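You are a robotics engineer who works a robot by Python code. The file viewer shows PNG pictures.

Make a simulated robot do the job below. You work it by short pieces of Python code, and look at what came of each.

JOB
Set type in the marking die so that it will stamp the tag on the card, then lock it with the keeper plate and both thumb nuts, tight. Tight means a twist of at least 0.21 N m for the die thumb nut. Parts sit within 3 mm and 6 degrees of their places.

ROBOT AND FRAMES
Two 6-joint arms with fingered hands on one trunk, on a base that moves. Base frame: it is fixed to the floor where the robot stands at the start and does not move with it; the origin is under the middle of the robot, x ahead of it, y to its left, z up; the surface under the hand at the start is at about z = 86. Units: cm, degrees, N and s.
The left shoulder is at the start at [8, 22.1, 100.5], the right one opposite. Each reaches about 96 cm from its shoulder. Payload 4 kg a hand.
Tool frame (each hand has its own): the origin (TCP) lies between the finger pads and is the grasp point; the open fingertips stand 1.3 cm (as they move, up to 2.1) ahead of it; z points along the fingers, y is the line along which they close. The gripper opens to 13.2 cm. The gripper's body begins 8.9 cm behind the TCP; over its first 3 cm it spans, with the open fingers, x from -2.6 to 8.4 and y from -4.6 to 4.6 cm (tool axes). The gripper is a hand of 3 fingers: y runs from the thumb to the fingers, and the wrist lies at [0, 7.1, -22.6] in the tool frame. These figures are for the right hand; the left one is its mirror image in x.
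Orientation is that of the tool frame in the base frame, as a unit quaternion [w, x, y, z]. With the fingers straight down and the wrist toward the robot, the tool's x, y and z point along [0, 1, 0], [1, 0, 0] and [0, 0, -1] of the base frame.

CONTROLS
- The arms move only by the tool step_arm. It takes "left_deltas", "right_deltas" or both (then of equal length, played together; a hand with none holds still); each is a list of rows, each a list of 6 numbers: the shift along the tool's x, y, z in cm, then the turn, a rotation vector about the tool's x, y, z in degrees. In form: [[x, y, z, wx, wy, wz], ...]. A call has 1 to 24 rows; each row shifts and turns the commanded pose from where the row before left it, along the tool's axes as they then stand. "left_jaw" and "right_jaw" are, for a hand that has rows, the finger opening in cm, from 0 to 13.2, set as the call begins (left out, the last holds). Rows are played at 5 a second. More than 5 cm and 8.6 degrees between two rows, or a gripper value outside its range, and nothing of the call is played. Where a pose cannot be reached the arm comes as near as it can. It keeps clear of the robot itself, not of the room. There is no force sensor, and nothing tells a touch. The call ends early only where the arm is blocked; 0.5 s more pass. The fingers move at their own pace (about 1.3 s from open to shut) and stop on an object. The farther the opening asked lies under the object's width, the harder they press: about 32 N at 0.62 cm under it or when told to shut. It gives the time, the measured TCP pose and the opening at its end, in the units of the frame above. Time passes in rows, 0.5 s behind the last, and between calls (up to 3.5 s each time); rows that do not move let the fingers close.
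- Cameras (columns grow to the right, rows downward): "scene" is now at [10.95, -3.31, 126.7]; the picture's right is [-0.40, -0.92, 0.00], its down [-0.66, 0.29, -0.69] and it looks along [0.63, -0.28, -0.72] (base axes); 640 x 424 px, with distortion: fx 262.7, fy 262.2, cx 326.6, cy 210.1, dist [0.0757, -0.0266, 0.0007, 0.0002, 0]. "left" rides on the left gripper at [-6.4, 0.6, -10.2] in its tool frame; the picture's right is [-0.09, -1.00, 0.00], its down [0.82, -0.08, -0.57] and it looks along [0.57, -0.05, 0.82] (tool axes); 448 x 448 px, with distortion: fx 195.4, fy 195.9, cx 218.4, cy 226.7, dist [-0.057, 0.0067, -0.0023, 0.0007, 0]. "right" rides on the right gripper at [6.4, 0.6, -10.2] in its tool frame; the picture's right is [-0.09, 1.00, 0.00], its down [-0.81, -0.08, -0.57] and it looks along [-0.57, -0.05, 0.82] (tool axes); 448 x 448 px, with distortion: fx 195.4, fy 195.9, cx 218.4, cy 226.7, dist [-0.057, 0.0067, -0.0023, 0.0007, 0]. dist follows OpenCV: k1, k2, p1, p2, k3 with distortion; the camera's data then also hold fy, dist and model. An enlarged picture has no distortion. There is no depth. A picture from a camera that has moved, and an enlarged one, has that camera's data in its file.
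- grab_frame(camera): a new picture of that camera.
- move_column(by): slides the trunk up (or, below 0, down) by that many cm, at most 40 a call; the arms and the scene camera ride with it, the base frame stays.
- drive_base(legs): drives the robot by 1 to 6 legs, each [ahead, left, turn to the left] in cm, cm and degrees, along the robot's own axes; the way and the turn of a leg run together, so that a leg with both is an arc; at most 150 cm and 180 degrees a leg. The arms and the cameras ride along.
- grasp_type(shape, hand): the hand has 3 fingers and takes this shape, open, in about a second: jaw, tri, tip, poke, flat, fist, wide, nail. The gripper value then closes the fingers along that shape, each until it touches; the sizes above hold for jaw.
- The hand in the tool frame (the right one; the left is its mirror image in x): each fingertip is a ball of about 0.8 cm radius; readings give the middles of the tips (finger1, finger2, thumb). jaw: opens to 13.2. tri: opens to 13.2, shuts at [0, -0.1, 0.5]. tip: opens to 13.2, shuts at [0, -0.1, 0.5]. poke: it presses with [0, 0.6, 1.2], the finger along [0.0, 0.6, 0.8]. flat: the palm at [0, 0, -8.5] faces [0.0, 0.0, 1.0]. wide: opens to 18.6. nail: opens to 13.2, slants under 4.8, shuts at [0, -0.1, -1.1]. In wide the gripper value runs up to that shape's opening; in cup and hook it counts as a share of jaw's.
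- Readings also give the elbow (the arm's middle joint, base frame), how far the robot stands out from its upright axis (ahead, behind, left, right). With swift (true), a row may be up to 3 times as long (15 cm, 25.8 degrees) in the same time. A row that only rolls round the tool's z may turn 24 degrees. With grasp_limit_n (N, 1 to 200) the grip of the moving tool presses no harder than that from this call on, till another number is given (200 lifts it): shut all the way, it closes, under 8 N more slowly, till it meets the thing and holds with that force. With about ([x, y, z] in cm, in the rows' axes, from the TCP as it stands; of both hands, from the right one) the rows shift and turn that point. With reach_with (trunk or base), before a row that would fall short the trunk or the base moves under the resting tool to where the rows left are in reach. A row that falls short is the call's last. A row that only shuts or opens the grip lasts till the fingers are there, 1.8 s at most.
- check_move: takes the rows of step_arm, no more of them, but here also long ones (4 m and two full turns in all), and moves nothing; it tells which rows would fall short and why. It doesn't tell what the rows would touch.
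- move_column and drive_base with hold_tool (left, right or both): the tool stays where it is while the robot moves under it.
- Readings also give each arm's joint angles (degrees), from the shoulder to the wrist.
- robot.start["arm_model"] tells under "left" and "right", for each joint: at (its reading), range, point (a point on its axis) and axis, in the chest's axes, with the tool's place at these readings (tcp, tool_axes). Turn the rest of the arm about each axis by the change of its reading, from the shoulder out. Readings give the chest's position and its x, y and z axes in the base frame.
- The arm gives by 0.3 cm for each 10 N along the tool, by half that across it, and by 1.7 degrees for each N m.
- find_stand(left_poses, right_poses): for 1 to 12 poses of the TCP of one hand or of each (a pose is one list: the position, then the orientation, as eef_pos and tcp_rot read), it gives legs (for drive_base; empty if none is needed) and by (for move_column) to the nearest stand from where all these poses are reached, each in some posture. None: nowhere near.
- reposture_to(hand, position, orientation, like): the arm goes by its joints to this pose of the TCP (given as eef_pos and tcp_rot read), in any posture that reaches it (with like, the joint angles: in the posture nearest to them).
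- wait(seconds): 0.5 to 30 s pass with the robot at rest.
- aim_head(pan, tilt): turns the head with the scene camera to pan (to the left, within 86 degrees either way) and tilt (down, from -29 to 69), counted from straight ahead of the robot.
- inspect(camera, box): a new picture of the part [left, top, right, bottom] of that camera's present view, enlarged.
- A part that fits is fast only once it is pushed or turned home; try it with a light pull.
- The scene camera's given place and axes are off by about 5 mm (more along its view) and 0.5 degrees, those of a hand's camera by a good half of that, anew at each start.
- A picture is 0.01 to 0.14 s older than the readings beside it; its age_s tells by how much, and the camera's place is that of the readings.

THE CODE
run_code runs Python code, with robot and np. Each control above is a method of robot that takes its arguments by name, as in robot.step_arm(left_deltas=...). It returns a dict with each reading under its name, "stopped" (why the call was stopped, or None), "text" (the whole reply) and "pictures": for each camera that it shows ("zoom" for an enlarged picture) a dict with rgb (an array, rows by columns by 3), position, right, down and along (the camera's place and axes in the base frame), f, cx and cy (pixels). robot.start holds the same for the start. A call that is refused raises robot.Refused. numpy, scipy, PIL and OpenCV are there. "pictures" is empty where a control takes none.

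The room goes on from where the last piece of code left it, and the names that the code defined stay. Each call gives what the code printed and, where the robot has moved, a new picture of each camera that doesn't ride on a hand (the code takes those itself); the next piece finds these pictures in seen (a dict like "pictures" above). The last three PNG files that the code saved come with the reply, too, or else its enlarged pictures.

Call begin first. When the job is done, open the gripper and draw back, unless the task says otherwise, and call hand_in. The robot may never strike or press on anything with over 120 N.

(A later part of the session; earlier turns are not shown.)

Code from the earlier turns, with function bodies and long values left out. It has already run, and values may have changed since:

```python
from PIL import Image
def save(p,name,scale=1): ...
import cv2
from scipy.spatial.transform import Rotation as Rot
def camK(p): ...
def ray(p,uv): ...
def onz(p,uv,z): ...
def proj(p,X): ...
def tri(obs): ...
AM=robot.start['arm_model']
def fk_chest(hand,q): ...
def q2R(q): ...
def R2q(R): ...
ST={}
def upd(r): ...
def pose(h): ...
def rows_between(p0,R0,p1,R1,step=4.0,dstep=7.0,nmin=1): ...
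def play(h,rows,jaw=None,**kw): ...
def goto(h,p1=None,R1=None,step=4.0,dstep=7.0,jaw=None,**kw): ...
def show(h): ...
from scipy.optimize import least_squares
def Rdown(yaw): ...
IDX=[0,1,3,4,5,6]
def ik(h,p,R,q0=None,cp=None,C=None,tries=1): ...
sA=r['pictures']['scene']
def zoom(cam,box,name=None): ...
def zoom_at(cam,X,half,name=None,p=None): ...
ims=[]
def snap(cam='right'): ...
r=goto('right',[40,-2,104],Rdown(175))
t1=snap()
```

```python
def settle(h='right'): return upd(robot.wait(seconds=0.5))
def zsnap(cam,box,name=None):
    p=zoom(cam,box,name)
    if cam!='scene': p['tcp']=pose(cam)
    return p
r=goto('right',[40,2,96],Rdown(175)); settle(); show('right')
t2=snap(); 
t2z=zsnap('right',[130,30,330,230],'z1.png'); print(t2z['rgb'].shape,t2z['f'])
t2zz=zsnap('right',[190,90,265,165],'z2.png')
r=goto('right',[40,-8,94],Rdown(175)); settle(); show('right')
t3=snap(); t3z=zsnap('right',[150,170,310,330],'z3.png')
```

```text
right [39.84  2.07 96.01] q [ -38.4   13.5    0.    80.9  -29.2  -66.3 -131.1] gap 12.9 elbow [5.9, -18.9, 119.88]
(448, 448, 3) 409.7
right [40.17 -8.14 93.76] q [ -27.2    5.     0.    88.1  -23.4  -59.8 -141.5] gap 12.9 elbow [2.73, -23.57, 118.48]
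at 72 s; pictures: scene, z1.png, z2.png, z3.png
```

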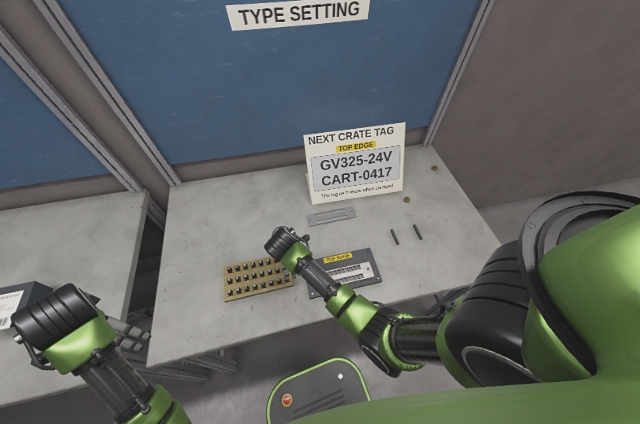

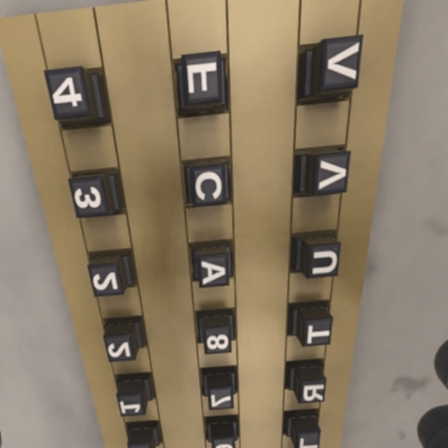

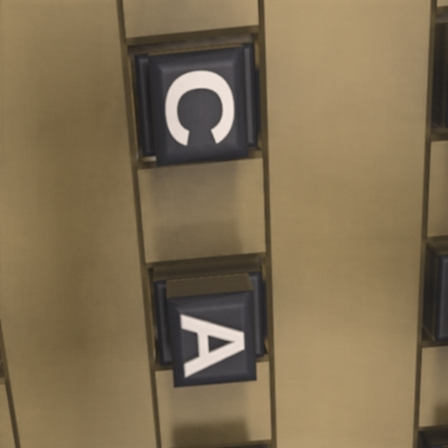

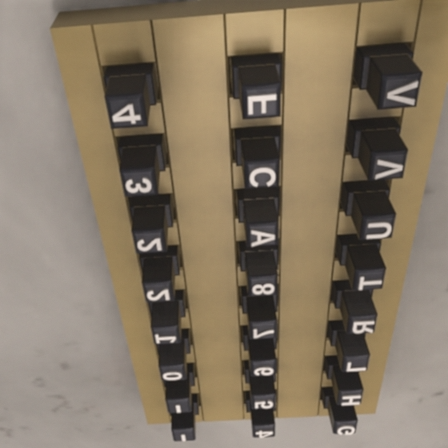

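```python
import pickle
CAMP={'right':np.array([6.4,0.6,-10.2]),'left':np.array([-6.4,0.6,-10.2])}
def Rtilt(yaw,rx=0,ry=0): return Rdown(yaw)@Rot.from_rotvec(np.radians([rx,ry,0])).as_matrix()
def zoom_pt(cam,X,half,name=None):
    # enlarged picture centred on base point X; uses the nominal mount
    p,R=pose(cam); sx=1 if cam=='right' else -1
    right=np.array([-0.0936,0.9956*sx,0]); along=np.array([-0.5718*sx,-0.0536,0.8186]); down=np.cross(along,right)
    pp=dict(f=195.4,fy=195.9,cx=218.4,cy=226.7,dist=[-0.057,0.0067,-0.0023,0.0007,0],position=p+R@CAMP[cam],right=R@right,down=R@down,along=R@along)
    u,v=proj(pp,X)[0]; u=np.clip(u,half,448-half); v=np.clip(v,half,448-half)
    return zsnap(cam,[u-half,v-half,u+half,v+half],name)
CAL=[]
tc=np.array([40.5,-1,89.])
plan=[(175,0,0,[0,0,9]),(195,0,0,[0,2,9]),(150,0,0,[1,1,10]),(120,0,0,[2,1,9]),(100,0,0,[0,0,11]),
      (130,0,25,[2,2,10]),(160,0,25,[1,3,11]),(175,-22,10,[0,2,13]),(175,20,10,[0,2,13]),(175,0,-18,[0,3,10]),(140,-20,-10,[1,2,13])]
for yaw,rx,ry,d in plan:
    R1=Rtilt(yaw,rx,ry); p1=tc+d
    s=ik('right',p1,R1,q0=ST['right_joint angles'])
    if not s: print('no ik',yaw,rx,ry); continue
    r=goto('right',p1,R1); settle(); 
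    print(yaw,rx,ry,pose('right')[0]-p1,np.degrees(Rot.from_matrix(R1.T@pose('right')[1]).as_rotvec()),np.array(ST['right_joint angles']))
    CAL.append(zoom_pt('right',tc,62))
r=goto('right',[40,-2,102],Rdown(175))
W=np.vstack([np.hstack([CAL[i]['rgb'] if i<len(CAL) else np.zeros((448,448,3),np.uint8) for i in range(j*4,j*4+4)]) for j in range(3)])
Image.fromarray(W).save('r.png')
```

```text
175 0 0 [-0.13  0.12 -0.21] [-0.01 -0.16 -0.06] [ -35.    11.2    0.    87.1  -26.6  -67.9 -136.1]
195 0 0 [0.12 0.11 0.23] [0.12 0.34 0.3 ] [ -34.5   11.4    0.    87.6  -15.1  -61.5 -157. ]
150 0 0 [ 0.2  -0.15  0.03] [-0.14 -0.21 -0.1 ] [ -37.1   17.3    0.    80.7  -36.7  -81.8 -112.3]
120 0 0 [-0.13  0.02 -0.08] [ 0.    0.   -0.13] [-37.3  24.9   0.   67.6 -39.9 -96.8 -85.6]
100 0 0 [-0.16  0.    0.27] [0.11 0.01 0.02] [ -37.    25.1    0.    71.   -38.1 -111.9  -72. ]
no ik 130 0 25
160 0 25 [ 0.11 -0.13 -0.2 ] [-0.21 -0.01  0.23] [ -43.2   33.9    0.    52.4  -45.9  -87.9 -122.7]
175 -22 10 [-0.08  0.06  0.04] [0.13 0.15 0.18] [ -33.9   29.3    0.    68.4  -18.5  -89.1 -145. ]
175 20 10 [ 0.02  0.07 -0.02] [-0.14 -0.46 -0.22] [ -46.5    9.6    0.    89.3  -53.3  -68.4 -125.2]
175 0 -18 [-0.02 -0.05 -0.19] [ 0.02  0.09 -0.08] [ -31.1    7.     0.    92.3  -13.3  -57.8 -134. ]
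140 -20 -10 [ 0.04 -0.07  0.23] [-0.09 -0.16  0.14] [ -28.3   18.2    0.    85.9  -15.3  -88.2 -109.1]
at 94 s; pictures: scene, r.png
```

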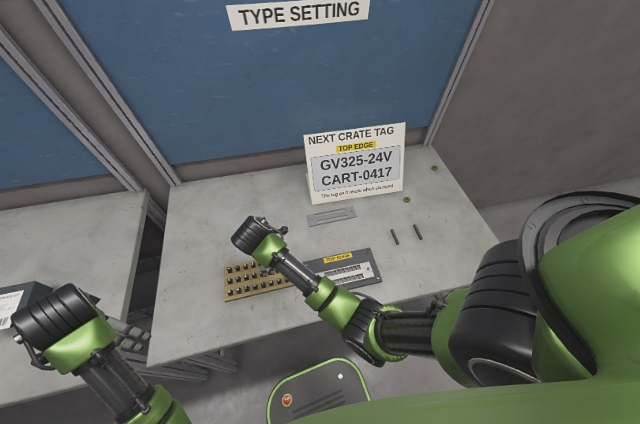

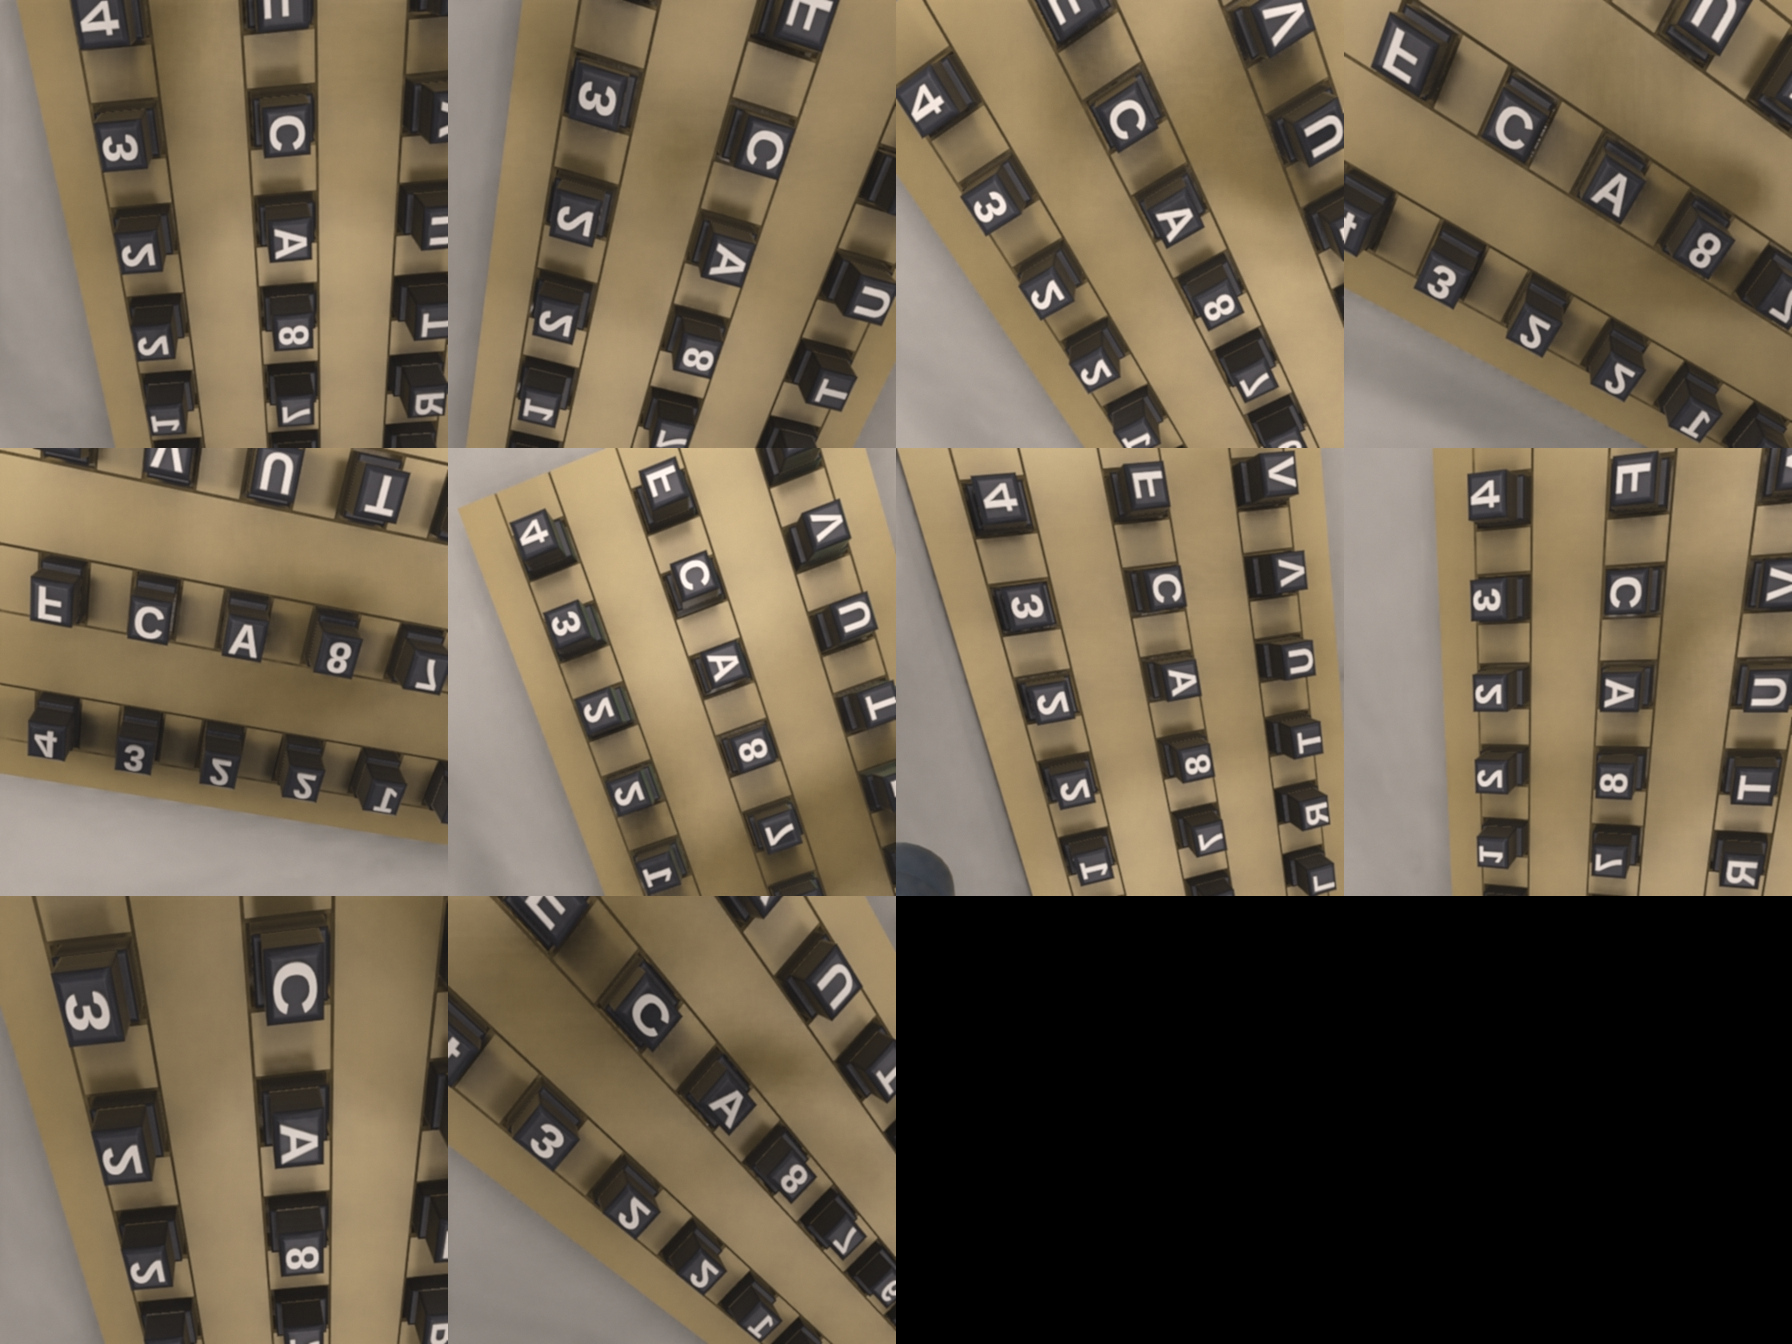

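```python
from scipy import ndimage as ndi
def glyphs(p,minA=60):
    im=p['rgb'].astype(float); b=im[...,2]; mx=im.max(2); mn=im.min(2)
    m=(b>125)&((mx-mn)<0.25*mx)
    lab,n=ndi.label(m); out=[]
    H,W=b.shape
    for i,sl in enumerate(ndi.find_objects(lab)):
        mm=lab==i+1; A=mm.sum()
        if A<minA or A>H*W*0.2: continue
        if sl[0].start<2 or sl[1].start<2 or sl[0].stop>H-2 or sl[1].stop>W-2: continue
        ring=ndi.binary_dilation(mm,iterations=4)&~ndi.binary_dilation(mm,iterations=2)
        lo=np.median(b[ring])
        if np.median(im[...,0][ring])>110: continue
        hi=np.percentile(b[mm],70)
        d=ndi.binary_dilation(mm,iterations=2)
        w=np.clip((b-lo-0.25*(hi-lo))/(0.5*(hi-lo)),0,1)*d
        ys,xs=np.nonzero(w); ww=w[ys,xs]
        P=onz(p,np.c_[xs,ys],89.)
        c,v=ray(p,np.c_[xs,ys]); dist=np.linalg.norm(P-c,axis=1)
        ca=v@np.array(p['along'])
        ww=ww*dist**2*ca**3/np.abs(v[:,2])
        Pc=(P*ww[:,None]).sum(0)/ww.sum()
        out.append((proj(p,Pc)[0],A))
    return out
OBS=[];PTS=[]
for k,p in enumerate(CAL):
    for uv,A in glyphs(p):
        X=onz(p,uv,89.)[0]
        j=[i for i,Y in enumerate(PTS) if np.linalg.norm(X-Y)<1.3]
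        if not j: PTS.append(X); j=[len(PTS)-1]
        OBS.append((k,j[0],uv))
cnt=np.bincount([o[1] for o in OBS]); print(cnt)
keep=[i for i in range(len(PTS)) if cnt[i]>=3]
OBS=[(k,keep.index(j),uv) for k,j,uv in OBS if j in keep]; PTS=np.array([PTS[i] for i in keep])
def corr(p,he,dp=None):
    # he: shift (camera axes, cm) and rotation (camera axes, deg); dp: pose noise in base axes
    q=dict(p); R=np.array([p['right'],p['down'],p['along']],float).T
    U,_,Vt=np.linalg.svd(R); R=U@Vt
    c=np.array(p['position'],float)+R@he[:3]; R=R@Rot.from_rotvec(np.radians(he[3:6])).as_matrix()
    if dp is not None:
        c=c+dp[:3]; R=Rot.from_rotvec(np.radians(dp[3:6])).as_matrix()@R
    q['position']=c; q['right'],q['down'],q['along']=R.T
    return q
n=len(CAL);m=len(PTS)
def res(x):
    he=x[:6]; dp=x[6:6+6*n].reshape(n,6); P=x[6+6*n:].reshape(m,3)
    cams=[corr(CAL[k],he,dp[k]) for k in range(n)]
    e=[(proj(cams[k],P[j])[0]-uv)/0.4 for k,j,uv in OBS]
    return np.r_[np.ravel(e),(dp/[.05,.05,.05,.1,.1,.1]).ravel(),he/[.3,.3,.3,.3,.3,.3]]
s=least_squares(res,np.r_[np.zeros(6+6*n),PTS.ravel()],loss='soft_l1')
he=s.x[:6];dp=s.x[6:6+6*n].reshape(n,6);P=s.x[6+6*n:].reshape(m,3)
cov=np.linalg.inv(s.jac.T@s.jac)
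np.set_printoptions(precision=3)
print('he',he,'sd',np.sqrt(np.diag(cov))[:6]); print(dp); print(P); print('rms px',np.sqrt(np.mean((res(s.x)[:2*len(OBS)]*0.4)**2)))
for p in CAL[:4]:
    t,R=p['tcp']; print(R.T@(p['position']-t), R.T@p['along'])
```

```text
[10 10 10 10 10 10  3  7  8  6  4  3  5  5  1  1]
he [-0.344 -0.234 -0.012  0.071 -0.054  0.223] sd [0.057 0.069 0.129 0.13  0.15  0.216]
[[-0.018 -0.039 -0.042 -0.064  0.013  0.065]
 [ 0.018  0.004 -0.03  -0.022  0.008 -0.023]
 [-0.061  0.001  0.086  0.036  0.057 -0.054]
 [-0.013  0.068  0.107  0.064  0.002  0.068]
 [-0.026 -0.014 -0.004 -0.013  0.017 -0.018]
 [ 0.058 -0.061 -0.06  -0.057 -0.09   0.019]
 [ 0.002 -0.003 -0.011 -0.02  -0.016  0.006]
 [ 0.017  0.046 -0.013  0.056 -0.007  0.001]
 [-0.006  0.008  0.012  0.004  0.013 -0.025]
 [ 0.029 -0.002  0.027  0.028 -0.054  0.001]]
[[38.761 -3.626 89.386]
 [42.979 -3.96  89.388]
 [39.08  -0.772 89.378]
 [43.24  -1.174 89.375]
 [39.323  2.048 89.374]
 [43.521  1.642 89.368]
 [35.405  5.231 89.354]
 [39.698  4.864 89.363]
 [43.872  4.457 89.365]
 [34.805 -0.346 89.368]
 [35.221  2.457 89.354]
 [34.576 -3.162 89.374]
 [42.688 -6.776 89.4  ]
 [38.548 -6.481 89.399]]
rms px 0.05865095815860284
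[  6.422   0.547 -10.258] [-0.574 -0.053  0.817]
[  6.445   0.785 -10.223] [-0.573 -0.054  0.818]
[  6.443   0.682 -10.062] [-0.574 -0.054  0.817]
[  6.469   0.528 -10.1  ] [-0.573 -0.054  0.818]
at 94 s; pictures: none, as the robot has not moved
```

```python
HE={'right':he.copy(),'left':np.zeros(6)}
def C(p,cam='right'): return corr(p,HE[cam])
TH=np.degrees(np.arctan2(-(6.776-3.96)*0+ (38.548-34.576+0)*0-0.334,4.2))
def ortho(p,center,z,size,ppc,th=0,border=(0,0,0)):
    # top view: up = +x (turned by th), right = -y
    w,h=int(size[0]*ppc),int(size[1]*ppc)
    a=np.radians(th); ex=np.array([np.cos(a),np.sin(a),0]); ey=np.array([-np.sin(a),np.cos(a),0])
    uu,vv=np.meshgrid((np.arange(w)-(w-1)/2)/ppc,(np.arange(h)-(h-1)/2)/ppc)
    X=np.array([center[0],center[1],z])-uu[...,None]*ey-vv[...,None]*ex
    K,d,R,c=camK(p); Y=(X-c)@R.T
    x=Y[...,0]/Y[...,2]; y=Y[...,1]/Y[...,2]; r2=x*x+y*y
    f=1+d[0]*r2+d[1]*r2**2+d[4]*r2**3
    xd=x*f+2*d[2]*x*y+d[3]*(r2+2*x*x); yd=y*f+d[2]*(r2+2*y*y)+2*d[3]*x*y
    return cv2.remap(p['rgb'],(K[0,0]*xd+K[0,2]).astype(np.float32),(K[1,1]*yd+K[1,2]).astype(np.float32),cv2.INTER_CUBIC,borderValue=border)
TV=[]
for y in (2,9,15):
    r=goto('right',[39.5+0.09*y,y,100],Rdown(175)); settle(); show('right')
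    for yy in (y-7,y-1):
        TV.append(zoom_pt('right',[39.2+0.09*yy,yy,89.3],65))
th0=-5.3
ims=[ortho(C(p),[39.5,3.3],89.37,(25,12),50,th0) for p in TV]
acc=np.zeros_like(ims[0])
for im in ims:
    mk=ndi.binary_erosion(im.sum(2)>0,iterations=6); acc[mk]=im[mk]
Image.fromarray(acc).save('r.png')
```

```text
right [39.52  1.69 99.92] q [ -38.4   13.     0.    88.1  -28.2  -71.8 -134. ] gap 12.9 elbow [5.56, -19.13, 119.86]
right [40.48  9.36 99.9 ] q [ -44.1   22.2    0.    75.1  -30.8  -71.7 -127.6] gap 12.9 elbow [8.82, -14.39, 122.18]
right [ 40.85  14.84 100.13] q [ -48.    29.8    0.    63.4  -33.6  -70.  -121.1] gap 12.9 elbow [10.98, -10.88, 124.66]
at 98 s; pictures: scene, r.png
```

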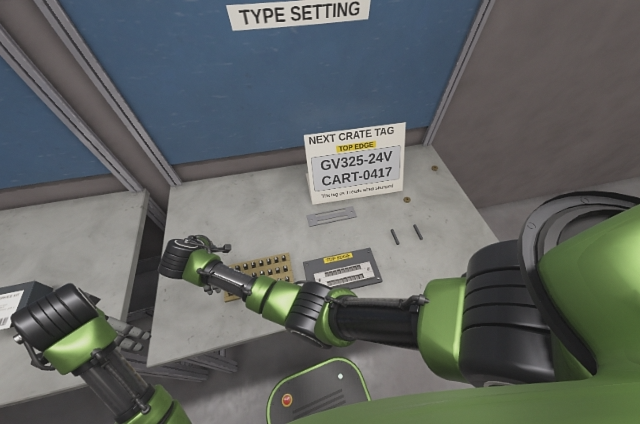

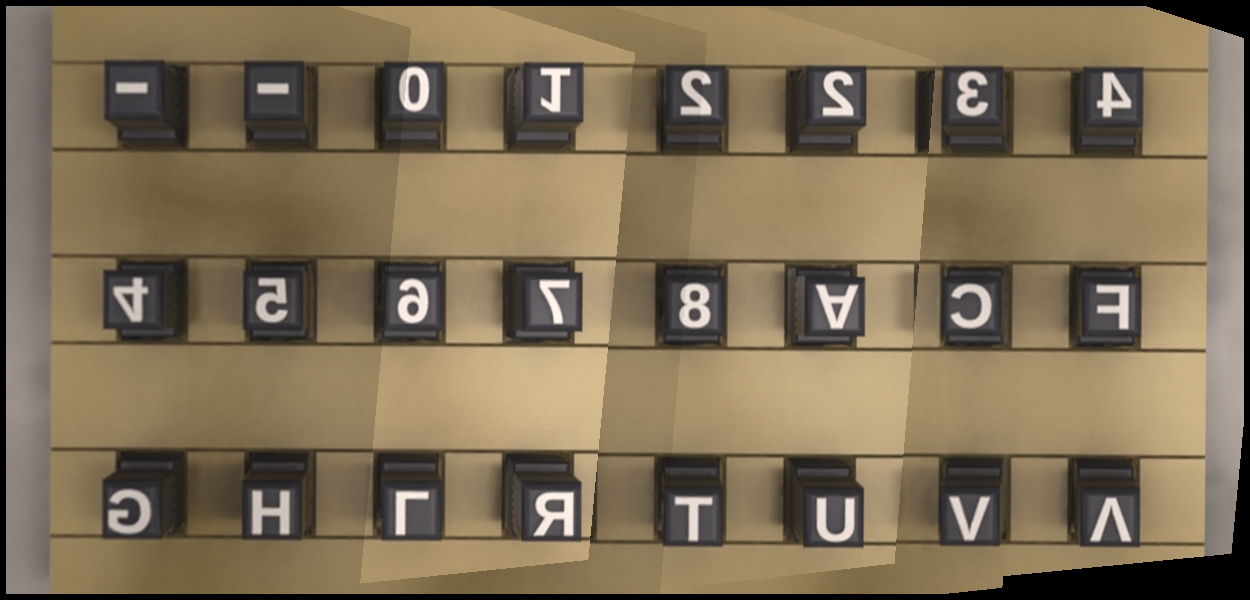

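```python
a=np.radians(th0); EX=np.array([np.cos(a),np.sin(a),0]); EY=np.array([-np.sin(a),np.cos(a),0])
names=['--012234','45678ACF','GHLRTUVV']
c0=np.array([39.5,3.3,89.37])
def tray_guess(i,j): return c0+EX*(4.12-4.21*i)+EY*(9.85-2.8*j)
tiles=[]
for i in range(3):
    row=[]
    for j in range(8):
        X=tray_guess(i,j); best=None
        for p in TV:
            q=C(p); uv=proj(q,X)[0]
            if min(uv.min(),(448-uv).min())>35:
                d=np.linalg.norm(q['position']-X)
                if best is None or d<best[0]: best=(d,q)
        row.append(ortho(best[1],X,89.37,(1.6,1.6),110,th0)[:,::-1])
    tiles.append(np.hstack(row))
Image.fromarray(np.vstack(tiles)).save('r.png')
```

```text
at 98 s; pictures: r.png
```

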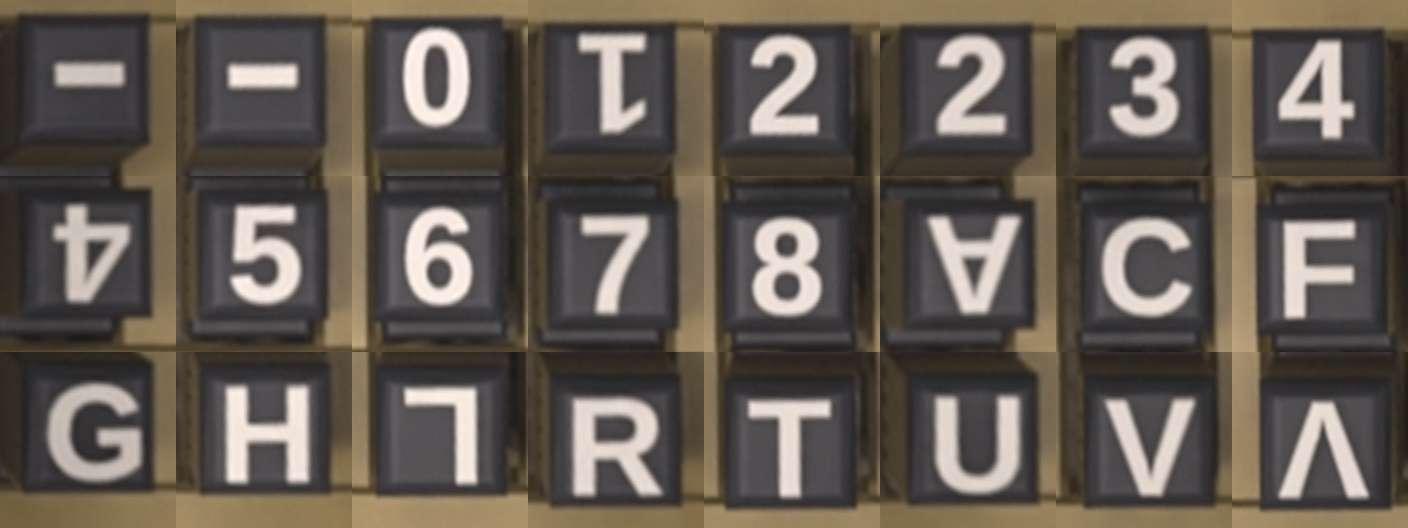

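```python
dc=np.array([31.5,-25.5,89.])
DV=[]
for yaw,d in [(150,[2,6,11]),(150,[2,-2,11]),(100,[4,3,10]),(100,[3,-4,10]),(130,[-2,0,9])]:
    R1=Rdown(yaw); p1=dc+d
    print(ik('right',p1,R1,q0=ST['right_joint angles']))
    r=goto('right',p1,R1); settle(); show('right')
    DV.append(zoom_pt('right',dc,120))
    DV.append(zoom_pt('right',dc+EY*5,60))
    DV.append(zoom_pt('right',dc-EY*5,60))
W=np.vstack([np.hstack([DV[i]['rgb'] for i in range(j*3,j*3+3)]) for j in (0,2,4)])
Image.fromarray(W).save('r.png')
```

```text
[array([ -18.317,   -7.404,    0.   ,  111.884,  -29.643,  -77.448, -131.625])]
right [ 33.43 -19.5  100.01] q [ -18.7   -7.9    0.   112.4  -29.7  -77.5 -131.2] gap 12.9 elbow [-5.31, -27.22, 117.63]
[array([  -4.732,   -9.986,    0.   ,  113.995,  -23.073,  -71.199, -143.703])]
right [ 33.39 -27.56  99.85] q [  -4.8  -10.3    0.   114.5  -23.3  -71.1 -143.6] gap 12.9 elbow [-6.85, -27.13, 117.7]
[array([ -15.996,    2.586,    0.   ,   99.239,  -40.969, -103.287,  -92.765])]
right [ 35.42 -22.26  99.14] q [ -16.3    2.6    0.    99.8  -41.2 -104.2  -93.1] gap 12.9 elbow [1.46, -25.28, 118.1]
[array([  -5.964,   -1.122,    0.   ,  103.509,  -40.272,  -97.307, -100.681])]
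right [ 34.65 -29.39  98.99] q [  -6.1   -1.2    0.   103.9  -40.2  -97.4 -100.6] gap 12.9 elbow [-0.96, -26.49, 117.87]
[array([ -12.688,  -13.226,    0.   ,  113.484,  -35.45 ,  -81.532, -117.357])]
right [ 29.5  -25.78  97.84] q [ -12.4  -13.2    0.   113.8  -35.5  -81.8 -117.8] gap 12.9 elbow [-8.74, -27.81, 117.97]
at 109 s; pictures: scene, r.png
```

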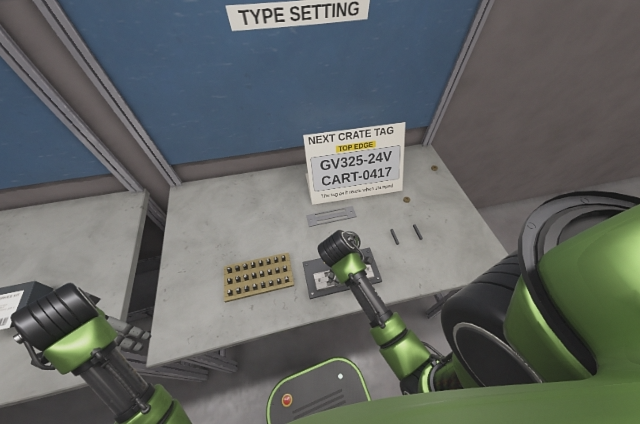

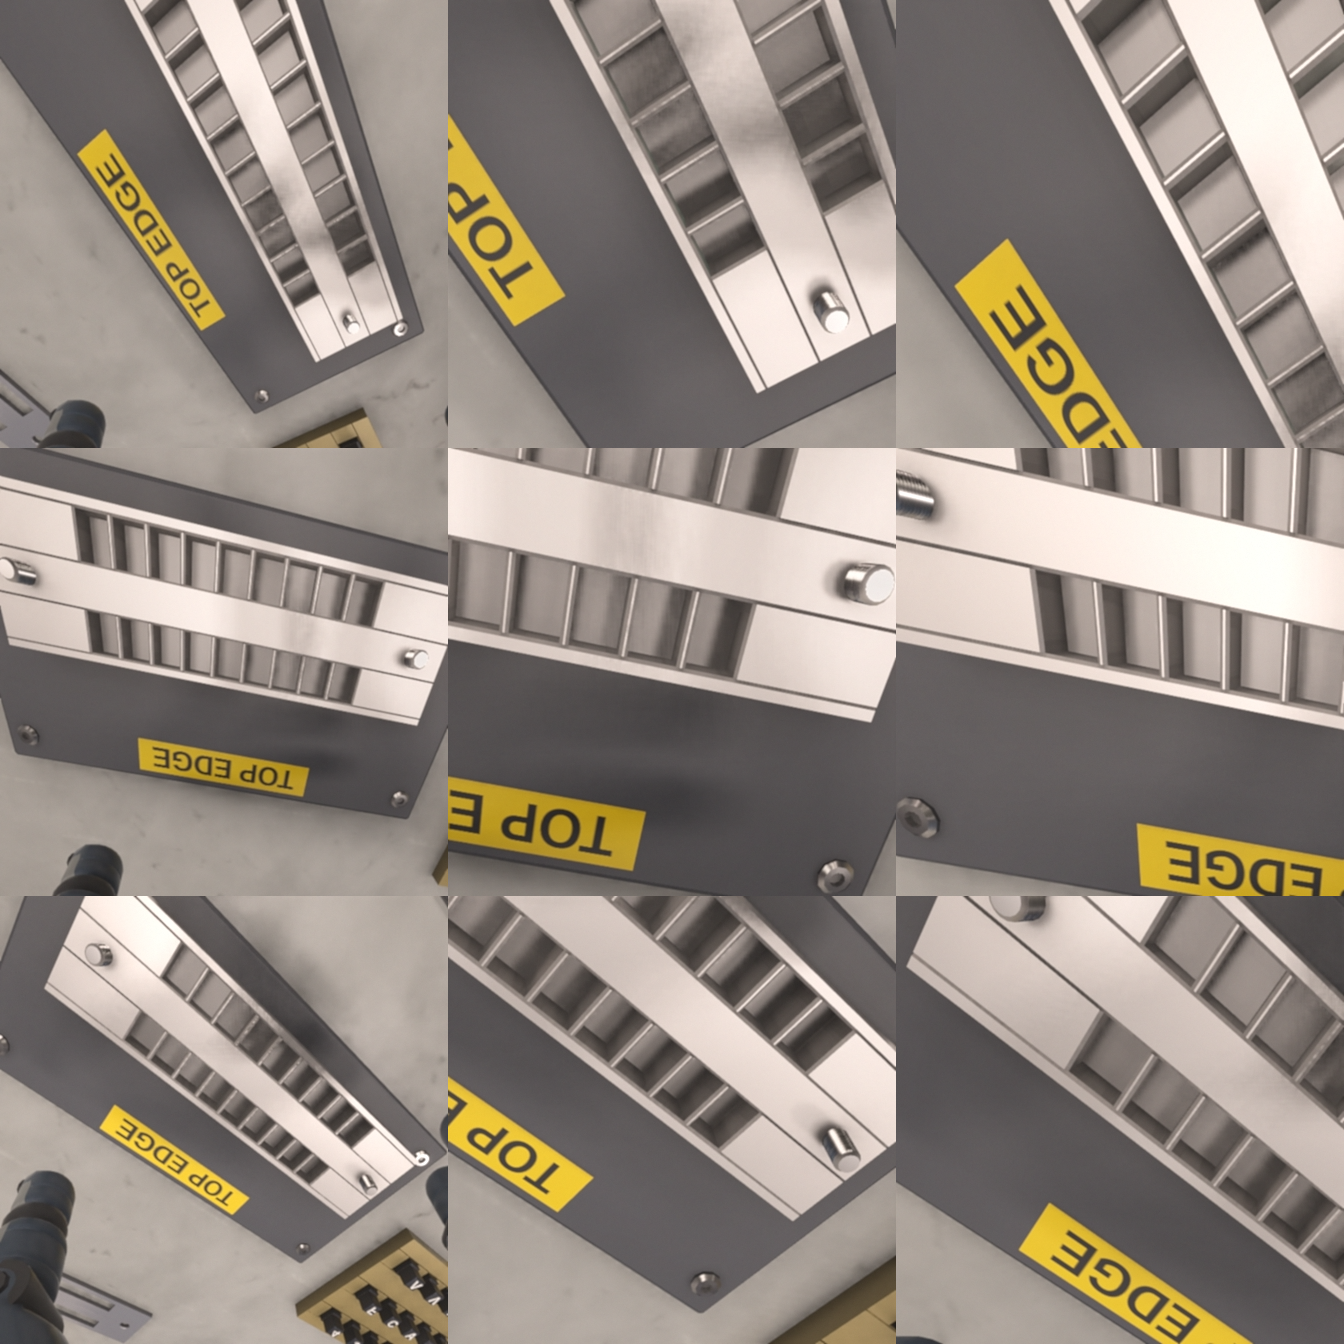

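```python
print('corner FL',tri([(C(DV[1]),(758-448,392)),(C(DV[7]),(872-448,722-448)),(C(DV[13]),(793-448,1220-896))]))
print('corner FR',tri([(C(DV[6]),(10,645-448)),(C(DV[14]),(907-896,964-896))]))
print('stud L',tri([(C(DV[1]),(834-448,319)),(C(DV[7]),(878-448,582-448)),(C(DV[13]),(847-448,1158-896))]))
print('label',tri([(C(DV[1]),(565-448,296)),(C(DV[7]),(645-448,812-448)),(C(DV[13]),(593-448,1178-896))]))
print('pocket',tri([(C(DV[1]),(714-448,277)),(C(DV[7]),(741-448,680-448)),(C(DV[13]),(723-448,1150-896))]))
ims=[ortho(C(DV[i]),[31.2,-25.7],88.3,(22,8),60,th0) for i in (6,9)]
Image.fromarray(np.vstack(ims)).save('r.png')
```

```text
corner FL (array([ 32.506, -15.407,  89.454]), [0.08294108842845295, 0.0505146924058056, 0.045112038433874894])
corner FR (array([ 30.353, -36.443,  89.615]), [0.031599948300438656, 0.031599948300424174])
stud L (array([ 29.436, -16.621,  90.587]), [0.1396445356792183, 0.10674141875313475, 0.051288727154378655])
label (array([ 36.11 , -20.893,  87.252]), [0.10814656246213873, 0.08067524260853286, 0.052580664722481726])
pocket (array([ 31.744, -19.134,  89.412]), [0.12322758155336176, 0.05330876518970979, 0.07097660229628354])
at 109 s; pictures: r.png
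```

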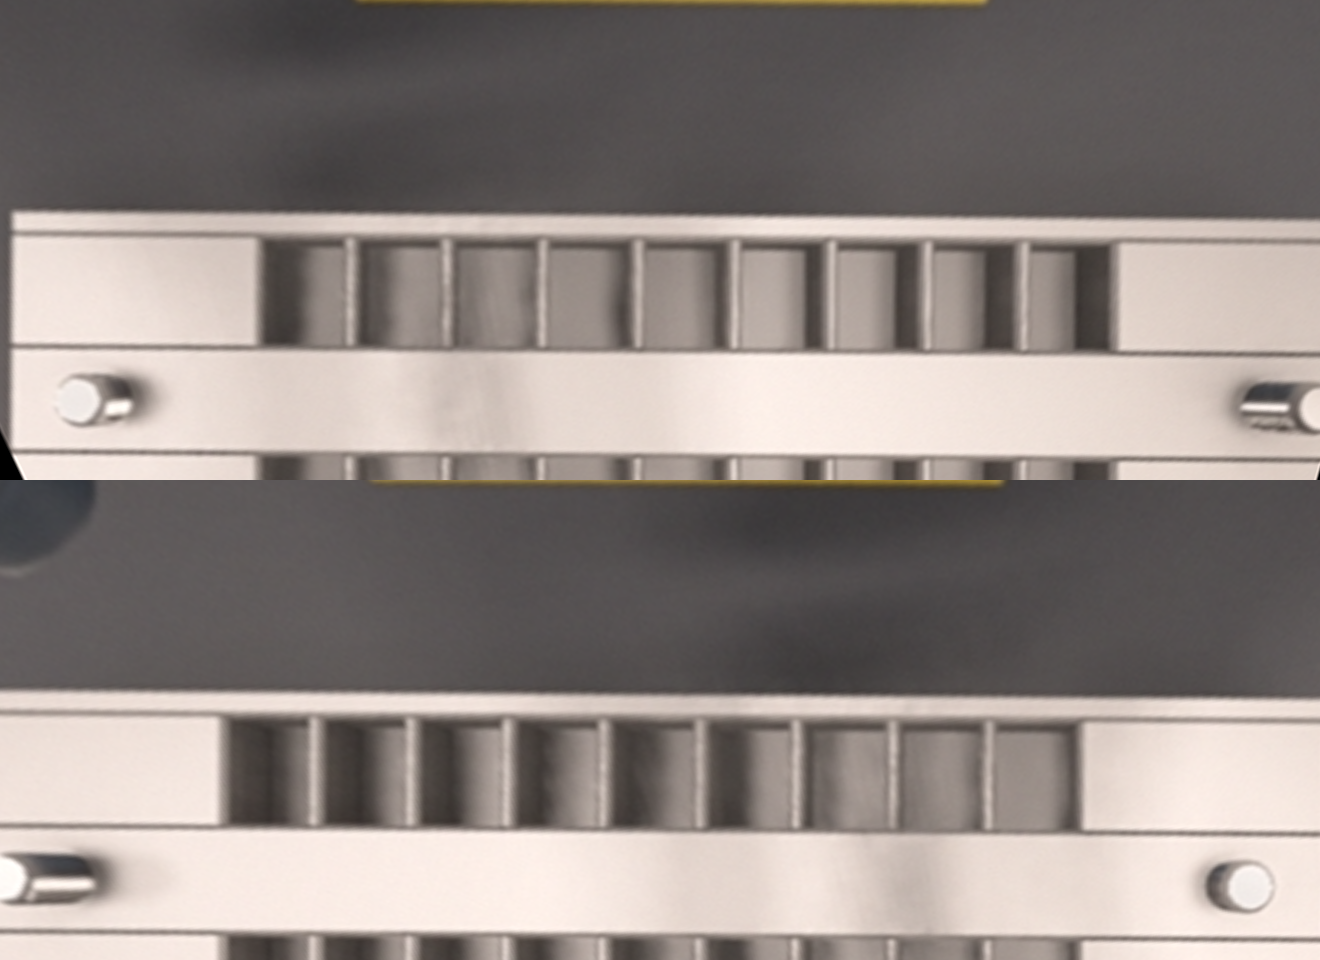

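```python
thd=-5.65
ims=[ortho(C(DV[i]),[28.8,-25.65],89.45,(23,7),60,thd) for i in (6,9,12)]
Image.fromarray(np.vstack(ims)).save('r.png')
```

```text
at 109 s; pictures: r.png
```

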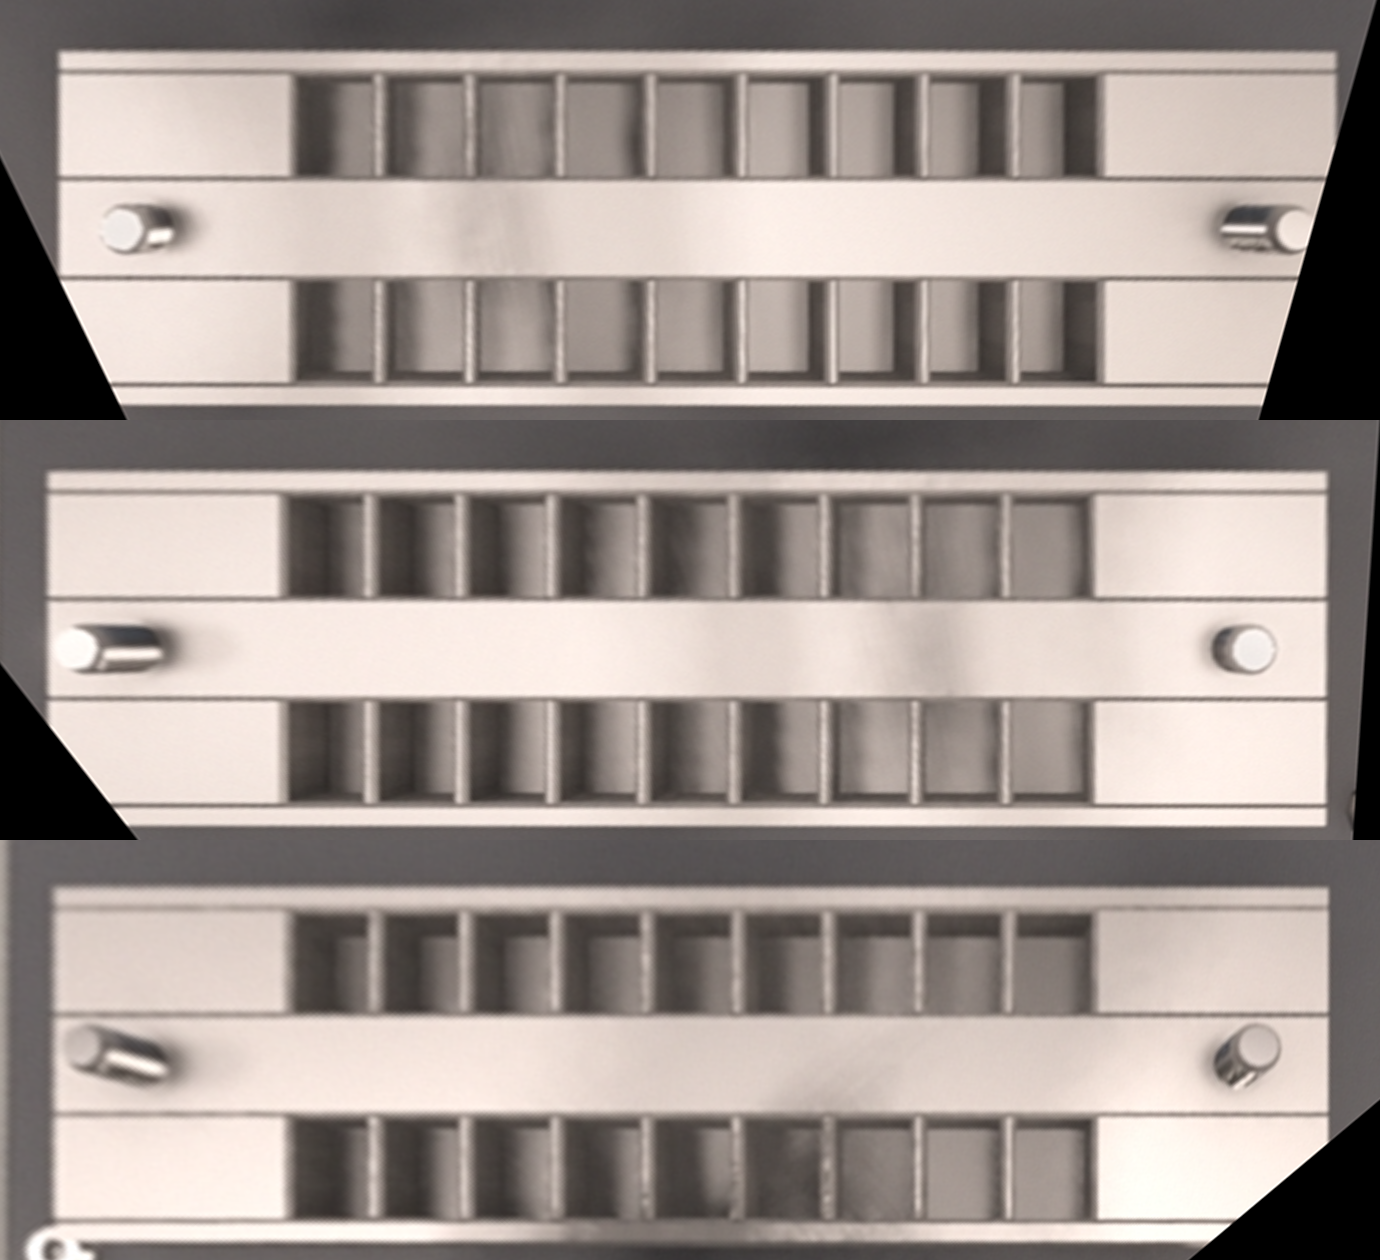

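```python
Z0={}
for h in ('left','right'):
    p,R,pts,axs=fk_chest(h,np.zeros(7)); Z0[h]=(p,R,pts,axs)
def Ry(a): c,s=np.cos(a),np.sin(a); return np.array([[c,0,s],[0,1,0],[-s,0,c]])
def Rz(a): c,s=np.cos(a),np.sin(a); return np.array([[c,-s,0],[s,c,0],[0,0,1]])
def aik(h,p,R,cp,hd):
    # both wrist branches; cp chest position, hd heading (deg)
    p0,R0,pts,axs=Z0[h]; Cc=Rz(np.radians(hd)); pc=Cc.T@(np.array(p)-cp); Rc=Cc.T@R
    Sx,E,W0=pts[1],pts[3],pts[5]; W=pc+Rc@(R0.T@(W0-p0))
    d=W-Sx; az=np.arctan2(d[1],d[0]); rr=np.hypot(d[0],d[1]); L=np.hypot(rr,d[2])
    u=(E-Sx)[[0,2]]; f=(W0-E)[[0,2]]; a=np.linalg.norm(u); b=np.linalg.norm(f)
    cs=(L*L-a*a-b*b)/(2*a*b)
    if abs(cs)>1: return []
    e=np.arccos(cs); au=np.arctan2(u[0],-u[1]); af=np.arctan2(f[0],-f[1])
    q4=e-(af-au); q2=np.arctan2(rr,-d[2])-np.arctan2(b*np.sin(e),a+b*np.cos(e))-au
    M=(Rz(az)@Ry(-(q2+q4))).T@Rc@R0.T
    sg=1 if h=='left' else -1; out=[]
    for s in (1,-1):
        be=s*np.arccos(np.clip(M[2,2],-1,1)); al=np.arctan2(s*M[1,2],s*M[0,2]); ga=np.arctan2(s*M[2,1],-s*M[2,0])
        out.append(np.degrees([sg*az,q2,0,q4,sg*al,-be,sg*ga]))
    return out
RG=np.array(AM['right']['range'])[IDX]
def margin(q): x=q[IDX]; m=np.minimum(x-RG[:,0],RG[:,1]-x); m[2]-=12*(x[2]<40); return m.min()
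def cur_chest(): return np.array(ST['chest position']),ST['robot x, y, heading'][2]
print(aik('right',*pose('right'),*cur_chest()),ST['right_joint angles'])
a=np.radians(thd); DX=np.array([np.cos(a),np.sin(a),0]); DY=np.array([-np.sin(a),np.cos(a),0])
die0=np.array([28.5,-25.66,89.5])
def pocket(i,k): return die0+DX*(1.71-3.42*i)+DY*(1.505*(k-4))   # k=0 is the first letter (robot's right)
need=[(0,j) for j in range(8)]+[(1,0),(1,1),(1,3),(1,5),(1,6),(2,0),(2,3),(2,4),(2,6),(2,7)]
flip=[(0,3),(1,0),(1,5),(2,7)]
def stand_margin(cp,hd,items,h='right'):
    m=99
    for p,yaw in items:
        s=aik(h,p,Rdown(yaw),cp,hd)
        m=min(m,margin(s[0]) if s else -99)
    return m
up=[(tray_guess(i,j)+[0,0,dz],174.7) for i,j in [(0,0),(0,7),(2,0),(2,6)] for dz in (0,6)]
fl=[(tray_guess(i,j)+[0,0,dz],354.7) for i,j in flip for dz in (0,3)]
pl=[(pocket(i,k)+[0,0,dz],174.35) for i in (0,1) for k in (0,8) for dz in (1.5,7)]
pf=[(pocket(i,k)+[0,0,dz],354.35) for i in (0,1) for k in (0,8) for dz in (1.5,5)]
for nm,items,h in (('up',up+pl,'right'),('all',up+pl+fl,'right'),('upL',up+pl,'left'),('allL',up+pl+fl,'left'),('allL2',up+pl+pf,'left'),('all2',up+pl+pf,'right')):
    best=[]
    for x in (-15,-10,-5,-2):
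        for y in range(-30,31,5):
            for z in (140,146,152,158):
                for hd in (-15,0,15):
                    best.append((stand_margin(np.array([x,y,z]),hd,items,h),x,y,z,hd))
    best.sort(reverse=True); print(nm,[tuple(np.round(b,0).tolist()) for b in best[:5]])
```

```text
[array([ -11.795,  -13.283,    0.   ,  113.204,  -35.647,  -81.042, -117.594]), array([-11.795, -13.283,   0.   , 113.204, 144.353,  81.042,  62.406])] [-12.4, -13.2, 0.0, 113.8, -35.5, -81.8, -117.8]
up [(23.0, -2.0, -5.0, 158.0, 15.0), (18.0, -5.0, -5.0, 158.0, 15.0), (14.0, -2.0, -15.0, 158.0, 15.0), (14.0, -5.0, 25.0, 158.0, 15.0), (14.0, -2.0, 25.0, 158.0, 15.0)]
all [(-3.0, -2.0, -10.0, 158.0, 15.0), (-4.0, -2.0, -5.0, 158.0, 15.0), (-5.0, -5.0, -5.0, 158.0, 15.0), (-6.0, -2.0, -15.0, 152.0, 15.0), (-6.0, -2.0, 0.0, 158.0, 0.0)]
upL [(16.0, -2.0, 10.0, 146.0, -15.0), (15.0, -2.0, -15.0, 158.0, -15.0), (14.0, -5.0, 10.0, 146.0, -15.0), (13.0, -2.0, 10.0, 140.0, 0.0), (13.0, -2.0, -15.0, 158.0, 0.0)]
allL [(-5.0, -5.0, -10.0, 158.0, 15.0), (-6.0, -10.0, -10.0, 158.0, 0.0), (-6.0, -15.0, 0.0, 158.0, -15.0), (-6.0, -15.0, -5.0, 158.0, -15.0), (-7.0, -5.0, -15.0, 158.0, 15.0)]
allL2 [(-3.0, -2.0, -10.0, 158.0, 0.0), (-3.0, -5.0, -10.0, 158.0, 0.0), (-3.0, -2.0, -10.0, 158.0, -15.0), (-4.0, -5.0, -5.0, 158.0, -15.0), (-4.0, -2.0, -5.0, 158.0, -15.0)]
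all2 [(-2.0, -2.0, 30.0, 158.0, 15.0), (-3.0, -5.0, 30.0, 158.0, 15.0), (-4.0, -10.0, 30.0, 158.0, 15.0), (-6.0, -2.0, 30.0, 158.0, 0.0), (-6.0, -2.0, 25.0, 158.0, 15.0)]
at 109 s; pictures: none, as the robot has not moved
```

```python
def stand_margin(cp,hd,items,h='right'):
    m=99
    for p,yaw in items:
        s=aik(h,p,Rdown(yaw),cp,hd)
        m=min(m,margin(s[0]) if (s and s[0][6]<0) else -99)
    return m
for nm,items,h in (('up',up+pl,'right'),('upL',up+pl,'left')):
    best=[]
    for x in (-12,-8,-5,-2):
        for y in range(-30,31,3):
            for z in (136,140,146,152,158):
                for hd in (-20,-10,0,10,20):
                    best.append((stand_margin(np.array([x,y,z]),hd,items,h),x,y,z,hd))
    best.sort(reverse=True); print(nm,[tuple(np.round(b,0).tolist()) for b in best[:12]])
cp=np.array([-5,-15,146.])
for p,yaw in up+pl: print(p,aik('right',p,Rdown(yaw),cp,10)[:1])
```

```text
up [(17.0, -2.0, -15.0, 158.0, 20.0), (14.0, -5.0, -15.0, 152.0, 10.0), (14.0, -8.0, -18.0, 152.0, 20.0), (13.0, -2.0, -18.0, 152.0, 10.0), (12.0, -5.0, -15.0, 158.0, 20.0), (12.0, -2.0, -15.0, 152.0, 10.0), (12.0, -5.0, -18.0, 152.0, 20.0), (12.0, -2.0, -21.0, 152.0, 20.0), (11.0, -5.0, -21.0, 152.0, 20.0), (11.0, -2.0, -18.0, 152.0, 20.0), (11.0, -8.0, -15.0, 146.0, 0.0), (10.0, -2.0, -15.0, 152.0, 20.0)]
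upL [(18.0, -2.0, 9.0, 152.0, -20.0), (17.0, -5.0, 12.0, 146.0, -20.0), (15.0, -2.0, 9.0, 146.0, -10.0), (15.0, -8.0, 15.0, 140.0, -20.0), (15.0, -5.0, 9.0, 152.0, -20.0), (15.0, -2.0, 12.0, 146.0, -20.0), (14.0, -8.0, 12.0, 146.0, -20.0), (14.0, -5.0, 12.0, 140.0, -10.0), (13.0, -2.0, 6.0, 152.0, -10.0), (13.0, -2.0, 12.0, 136.0, 0.0), (13.0, -5.0, 9.0, 146.0, -10.0), (13.0, -2.0, 9.0, 146.0, -20.0)]
[44.512 12.727 89.37 ] [array([ -47.533,   33.111,    0.   ,   54.986,  -37.274,  -71.362, -110.215])]
[44.512 12.727 95.37 ] [array([ -47.533,   32.501,    0.   ,   66.031,  -35.672,  -79.762, -116.615])]
[42.702 -6.789 89.37 ] [array([ -35.034,    4.868,    0.   ,   96.164,  -30.926,  -75.064, -128.562])]
[42.702 -6.789 95.37 ] [array([ -35.034,    6.414,    0.   ,  104.421,  -29.984,  -83.521, -133.615])]
[36.128 13.505 89.37 ] [array([ -55.435,   26.378,    0.   ,   66.04 ,  -38.245,  -79.617, -106.493])]
[36.128 13.505 95.37 ] [array([ -55.435,   26.598,    0.   ,   75.696,  -37.554,  -87.417, -112.593])]
[34.576 -3.223 89.37 ] [array([ -47.269,    1.326,    0.   ,  100.317,  -35.305,  -82.145, -118.658])]
[34.576 -3.223 95.37 ] [array([ -47.269,    2.978,    0.   ,  108.577,  -34.926,  -90.259, -124.367])]
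[ 29.609 -31.819  91.   ] [array([  -4.826,  -33.972,    0.   ,  131.461,  -15.104,  -60.039, -156.403])]
[ 29.609 -31.819  96.5  ] [array([  -4.826,  -32.887,    0.   ,  140.151,  -13.946,  -69.503, -159.11 ])]
[ 30.794 -19.838  91.   ] [array([ -33.179,  -22.048,    0.   ,  124.448,  -30.104,  -75.494, -130.593])]
[ 30.794 -19.838  96.5  ] [array([ -33.179,  -20.242,    0.   ,  132.516,  -29.221,  -84.08 , -135.554])]
[ 26.206 -31.482  91.   ] [array([  -9.896,  -39.538,    0.   ,  133.905,  -19.039,  -58.535, -149.73 ])]
[ 26.206 -31.482  96.5  ] [array([  -9.896,  -39.006,    0.   ,  142.874,  -17.52 ,  -67.559, -153.07 ])]
[ 27.391 -19.501  91.   ] [array([ -40.007,  -25.509,    0.   ,  126.742,  -32.991,  -78.   , -124.115])]
[ 27.391 -19.501  96.5  ] [array([ -40.007,  -23.852,    0.   ,  134.988,  -32.255,  -86.347, -129.5  ])]
at 109 s; pictures: none, as the robot has not moved
```

```python
r=goto('right',[32,-15,108],Rdown(150)); show('right')
p,R=pose('left'); r=goto('left',p+[-6,8,0]); show('left')
r=upd(robot.drive_base(legs=[[6.5,-10.3,0],[0,0,9.1]])); print(ST['robot x, y, heading'],ST['chest position'])
r=upd(robot.move_column(by=-3)); print(ST['robot x, y, heading'],ST['chest position']); show('right'); show('left')
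r=upd(robot.aim_head(pan=-10,tilt=62))
for nm,items in (('up',up),('pl',pl)): print(nm,stand_margin(*cur_chest(),items))
```

```text
right [ 31.86 -14.99 108.16] q [ -27.3   -3.9    0.   122.5  -33.4  -93.4 -132. ] gap 12.9 elbow [-2.38, -26.38, 117.29]
left [ 20.73  40.36 113.49] q [  40.4   -9.4    0.   137.8   -5.9  -88.6 -172.8] gap 13.19 elbow [-5.8, 15.76, 117.71]
[-5.39, -15.32, 9.7] [-5.13, -15.11, 155.36]
[-5.39, -15.32, 9.7] [-5.12, -14.98, 152.38]
right [ 39.68 -18.06 105.25] q [ -26.9   -3.9    0.   122.6  -32.8  -93.5 -132.1] gap 12.9 elbow [7.56, -34.71, 114.66]
left [ 19.53  34.84 110.58] q [  40.2   -9.3    0.   137.8   -6.4  -88.8 -172.3] gap 13.19 elbow [-2.71, 6.35, 114.64]
up 20.37582562366019
pl 14.872534644088518
at 117 s; pictures: scene
```

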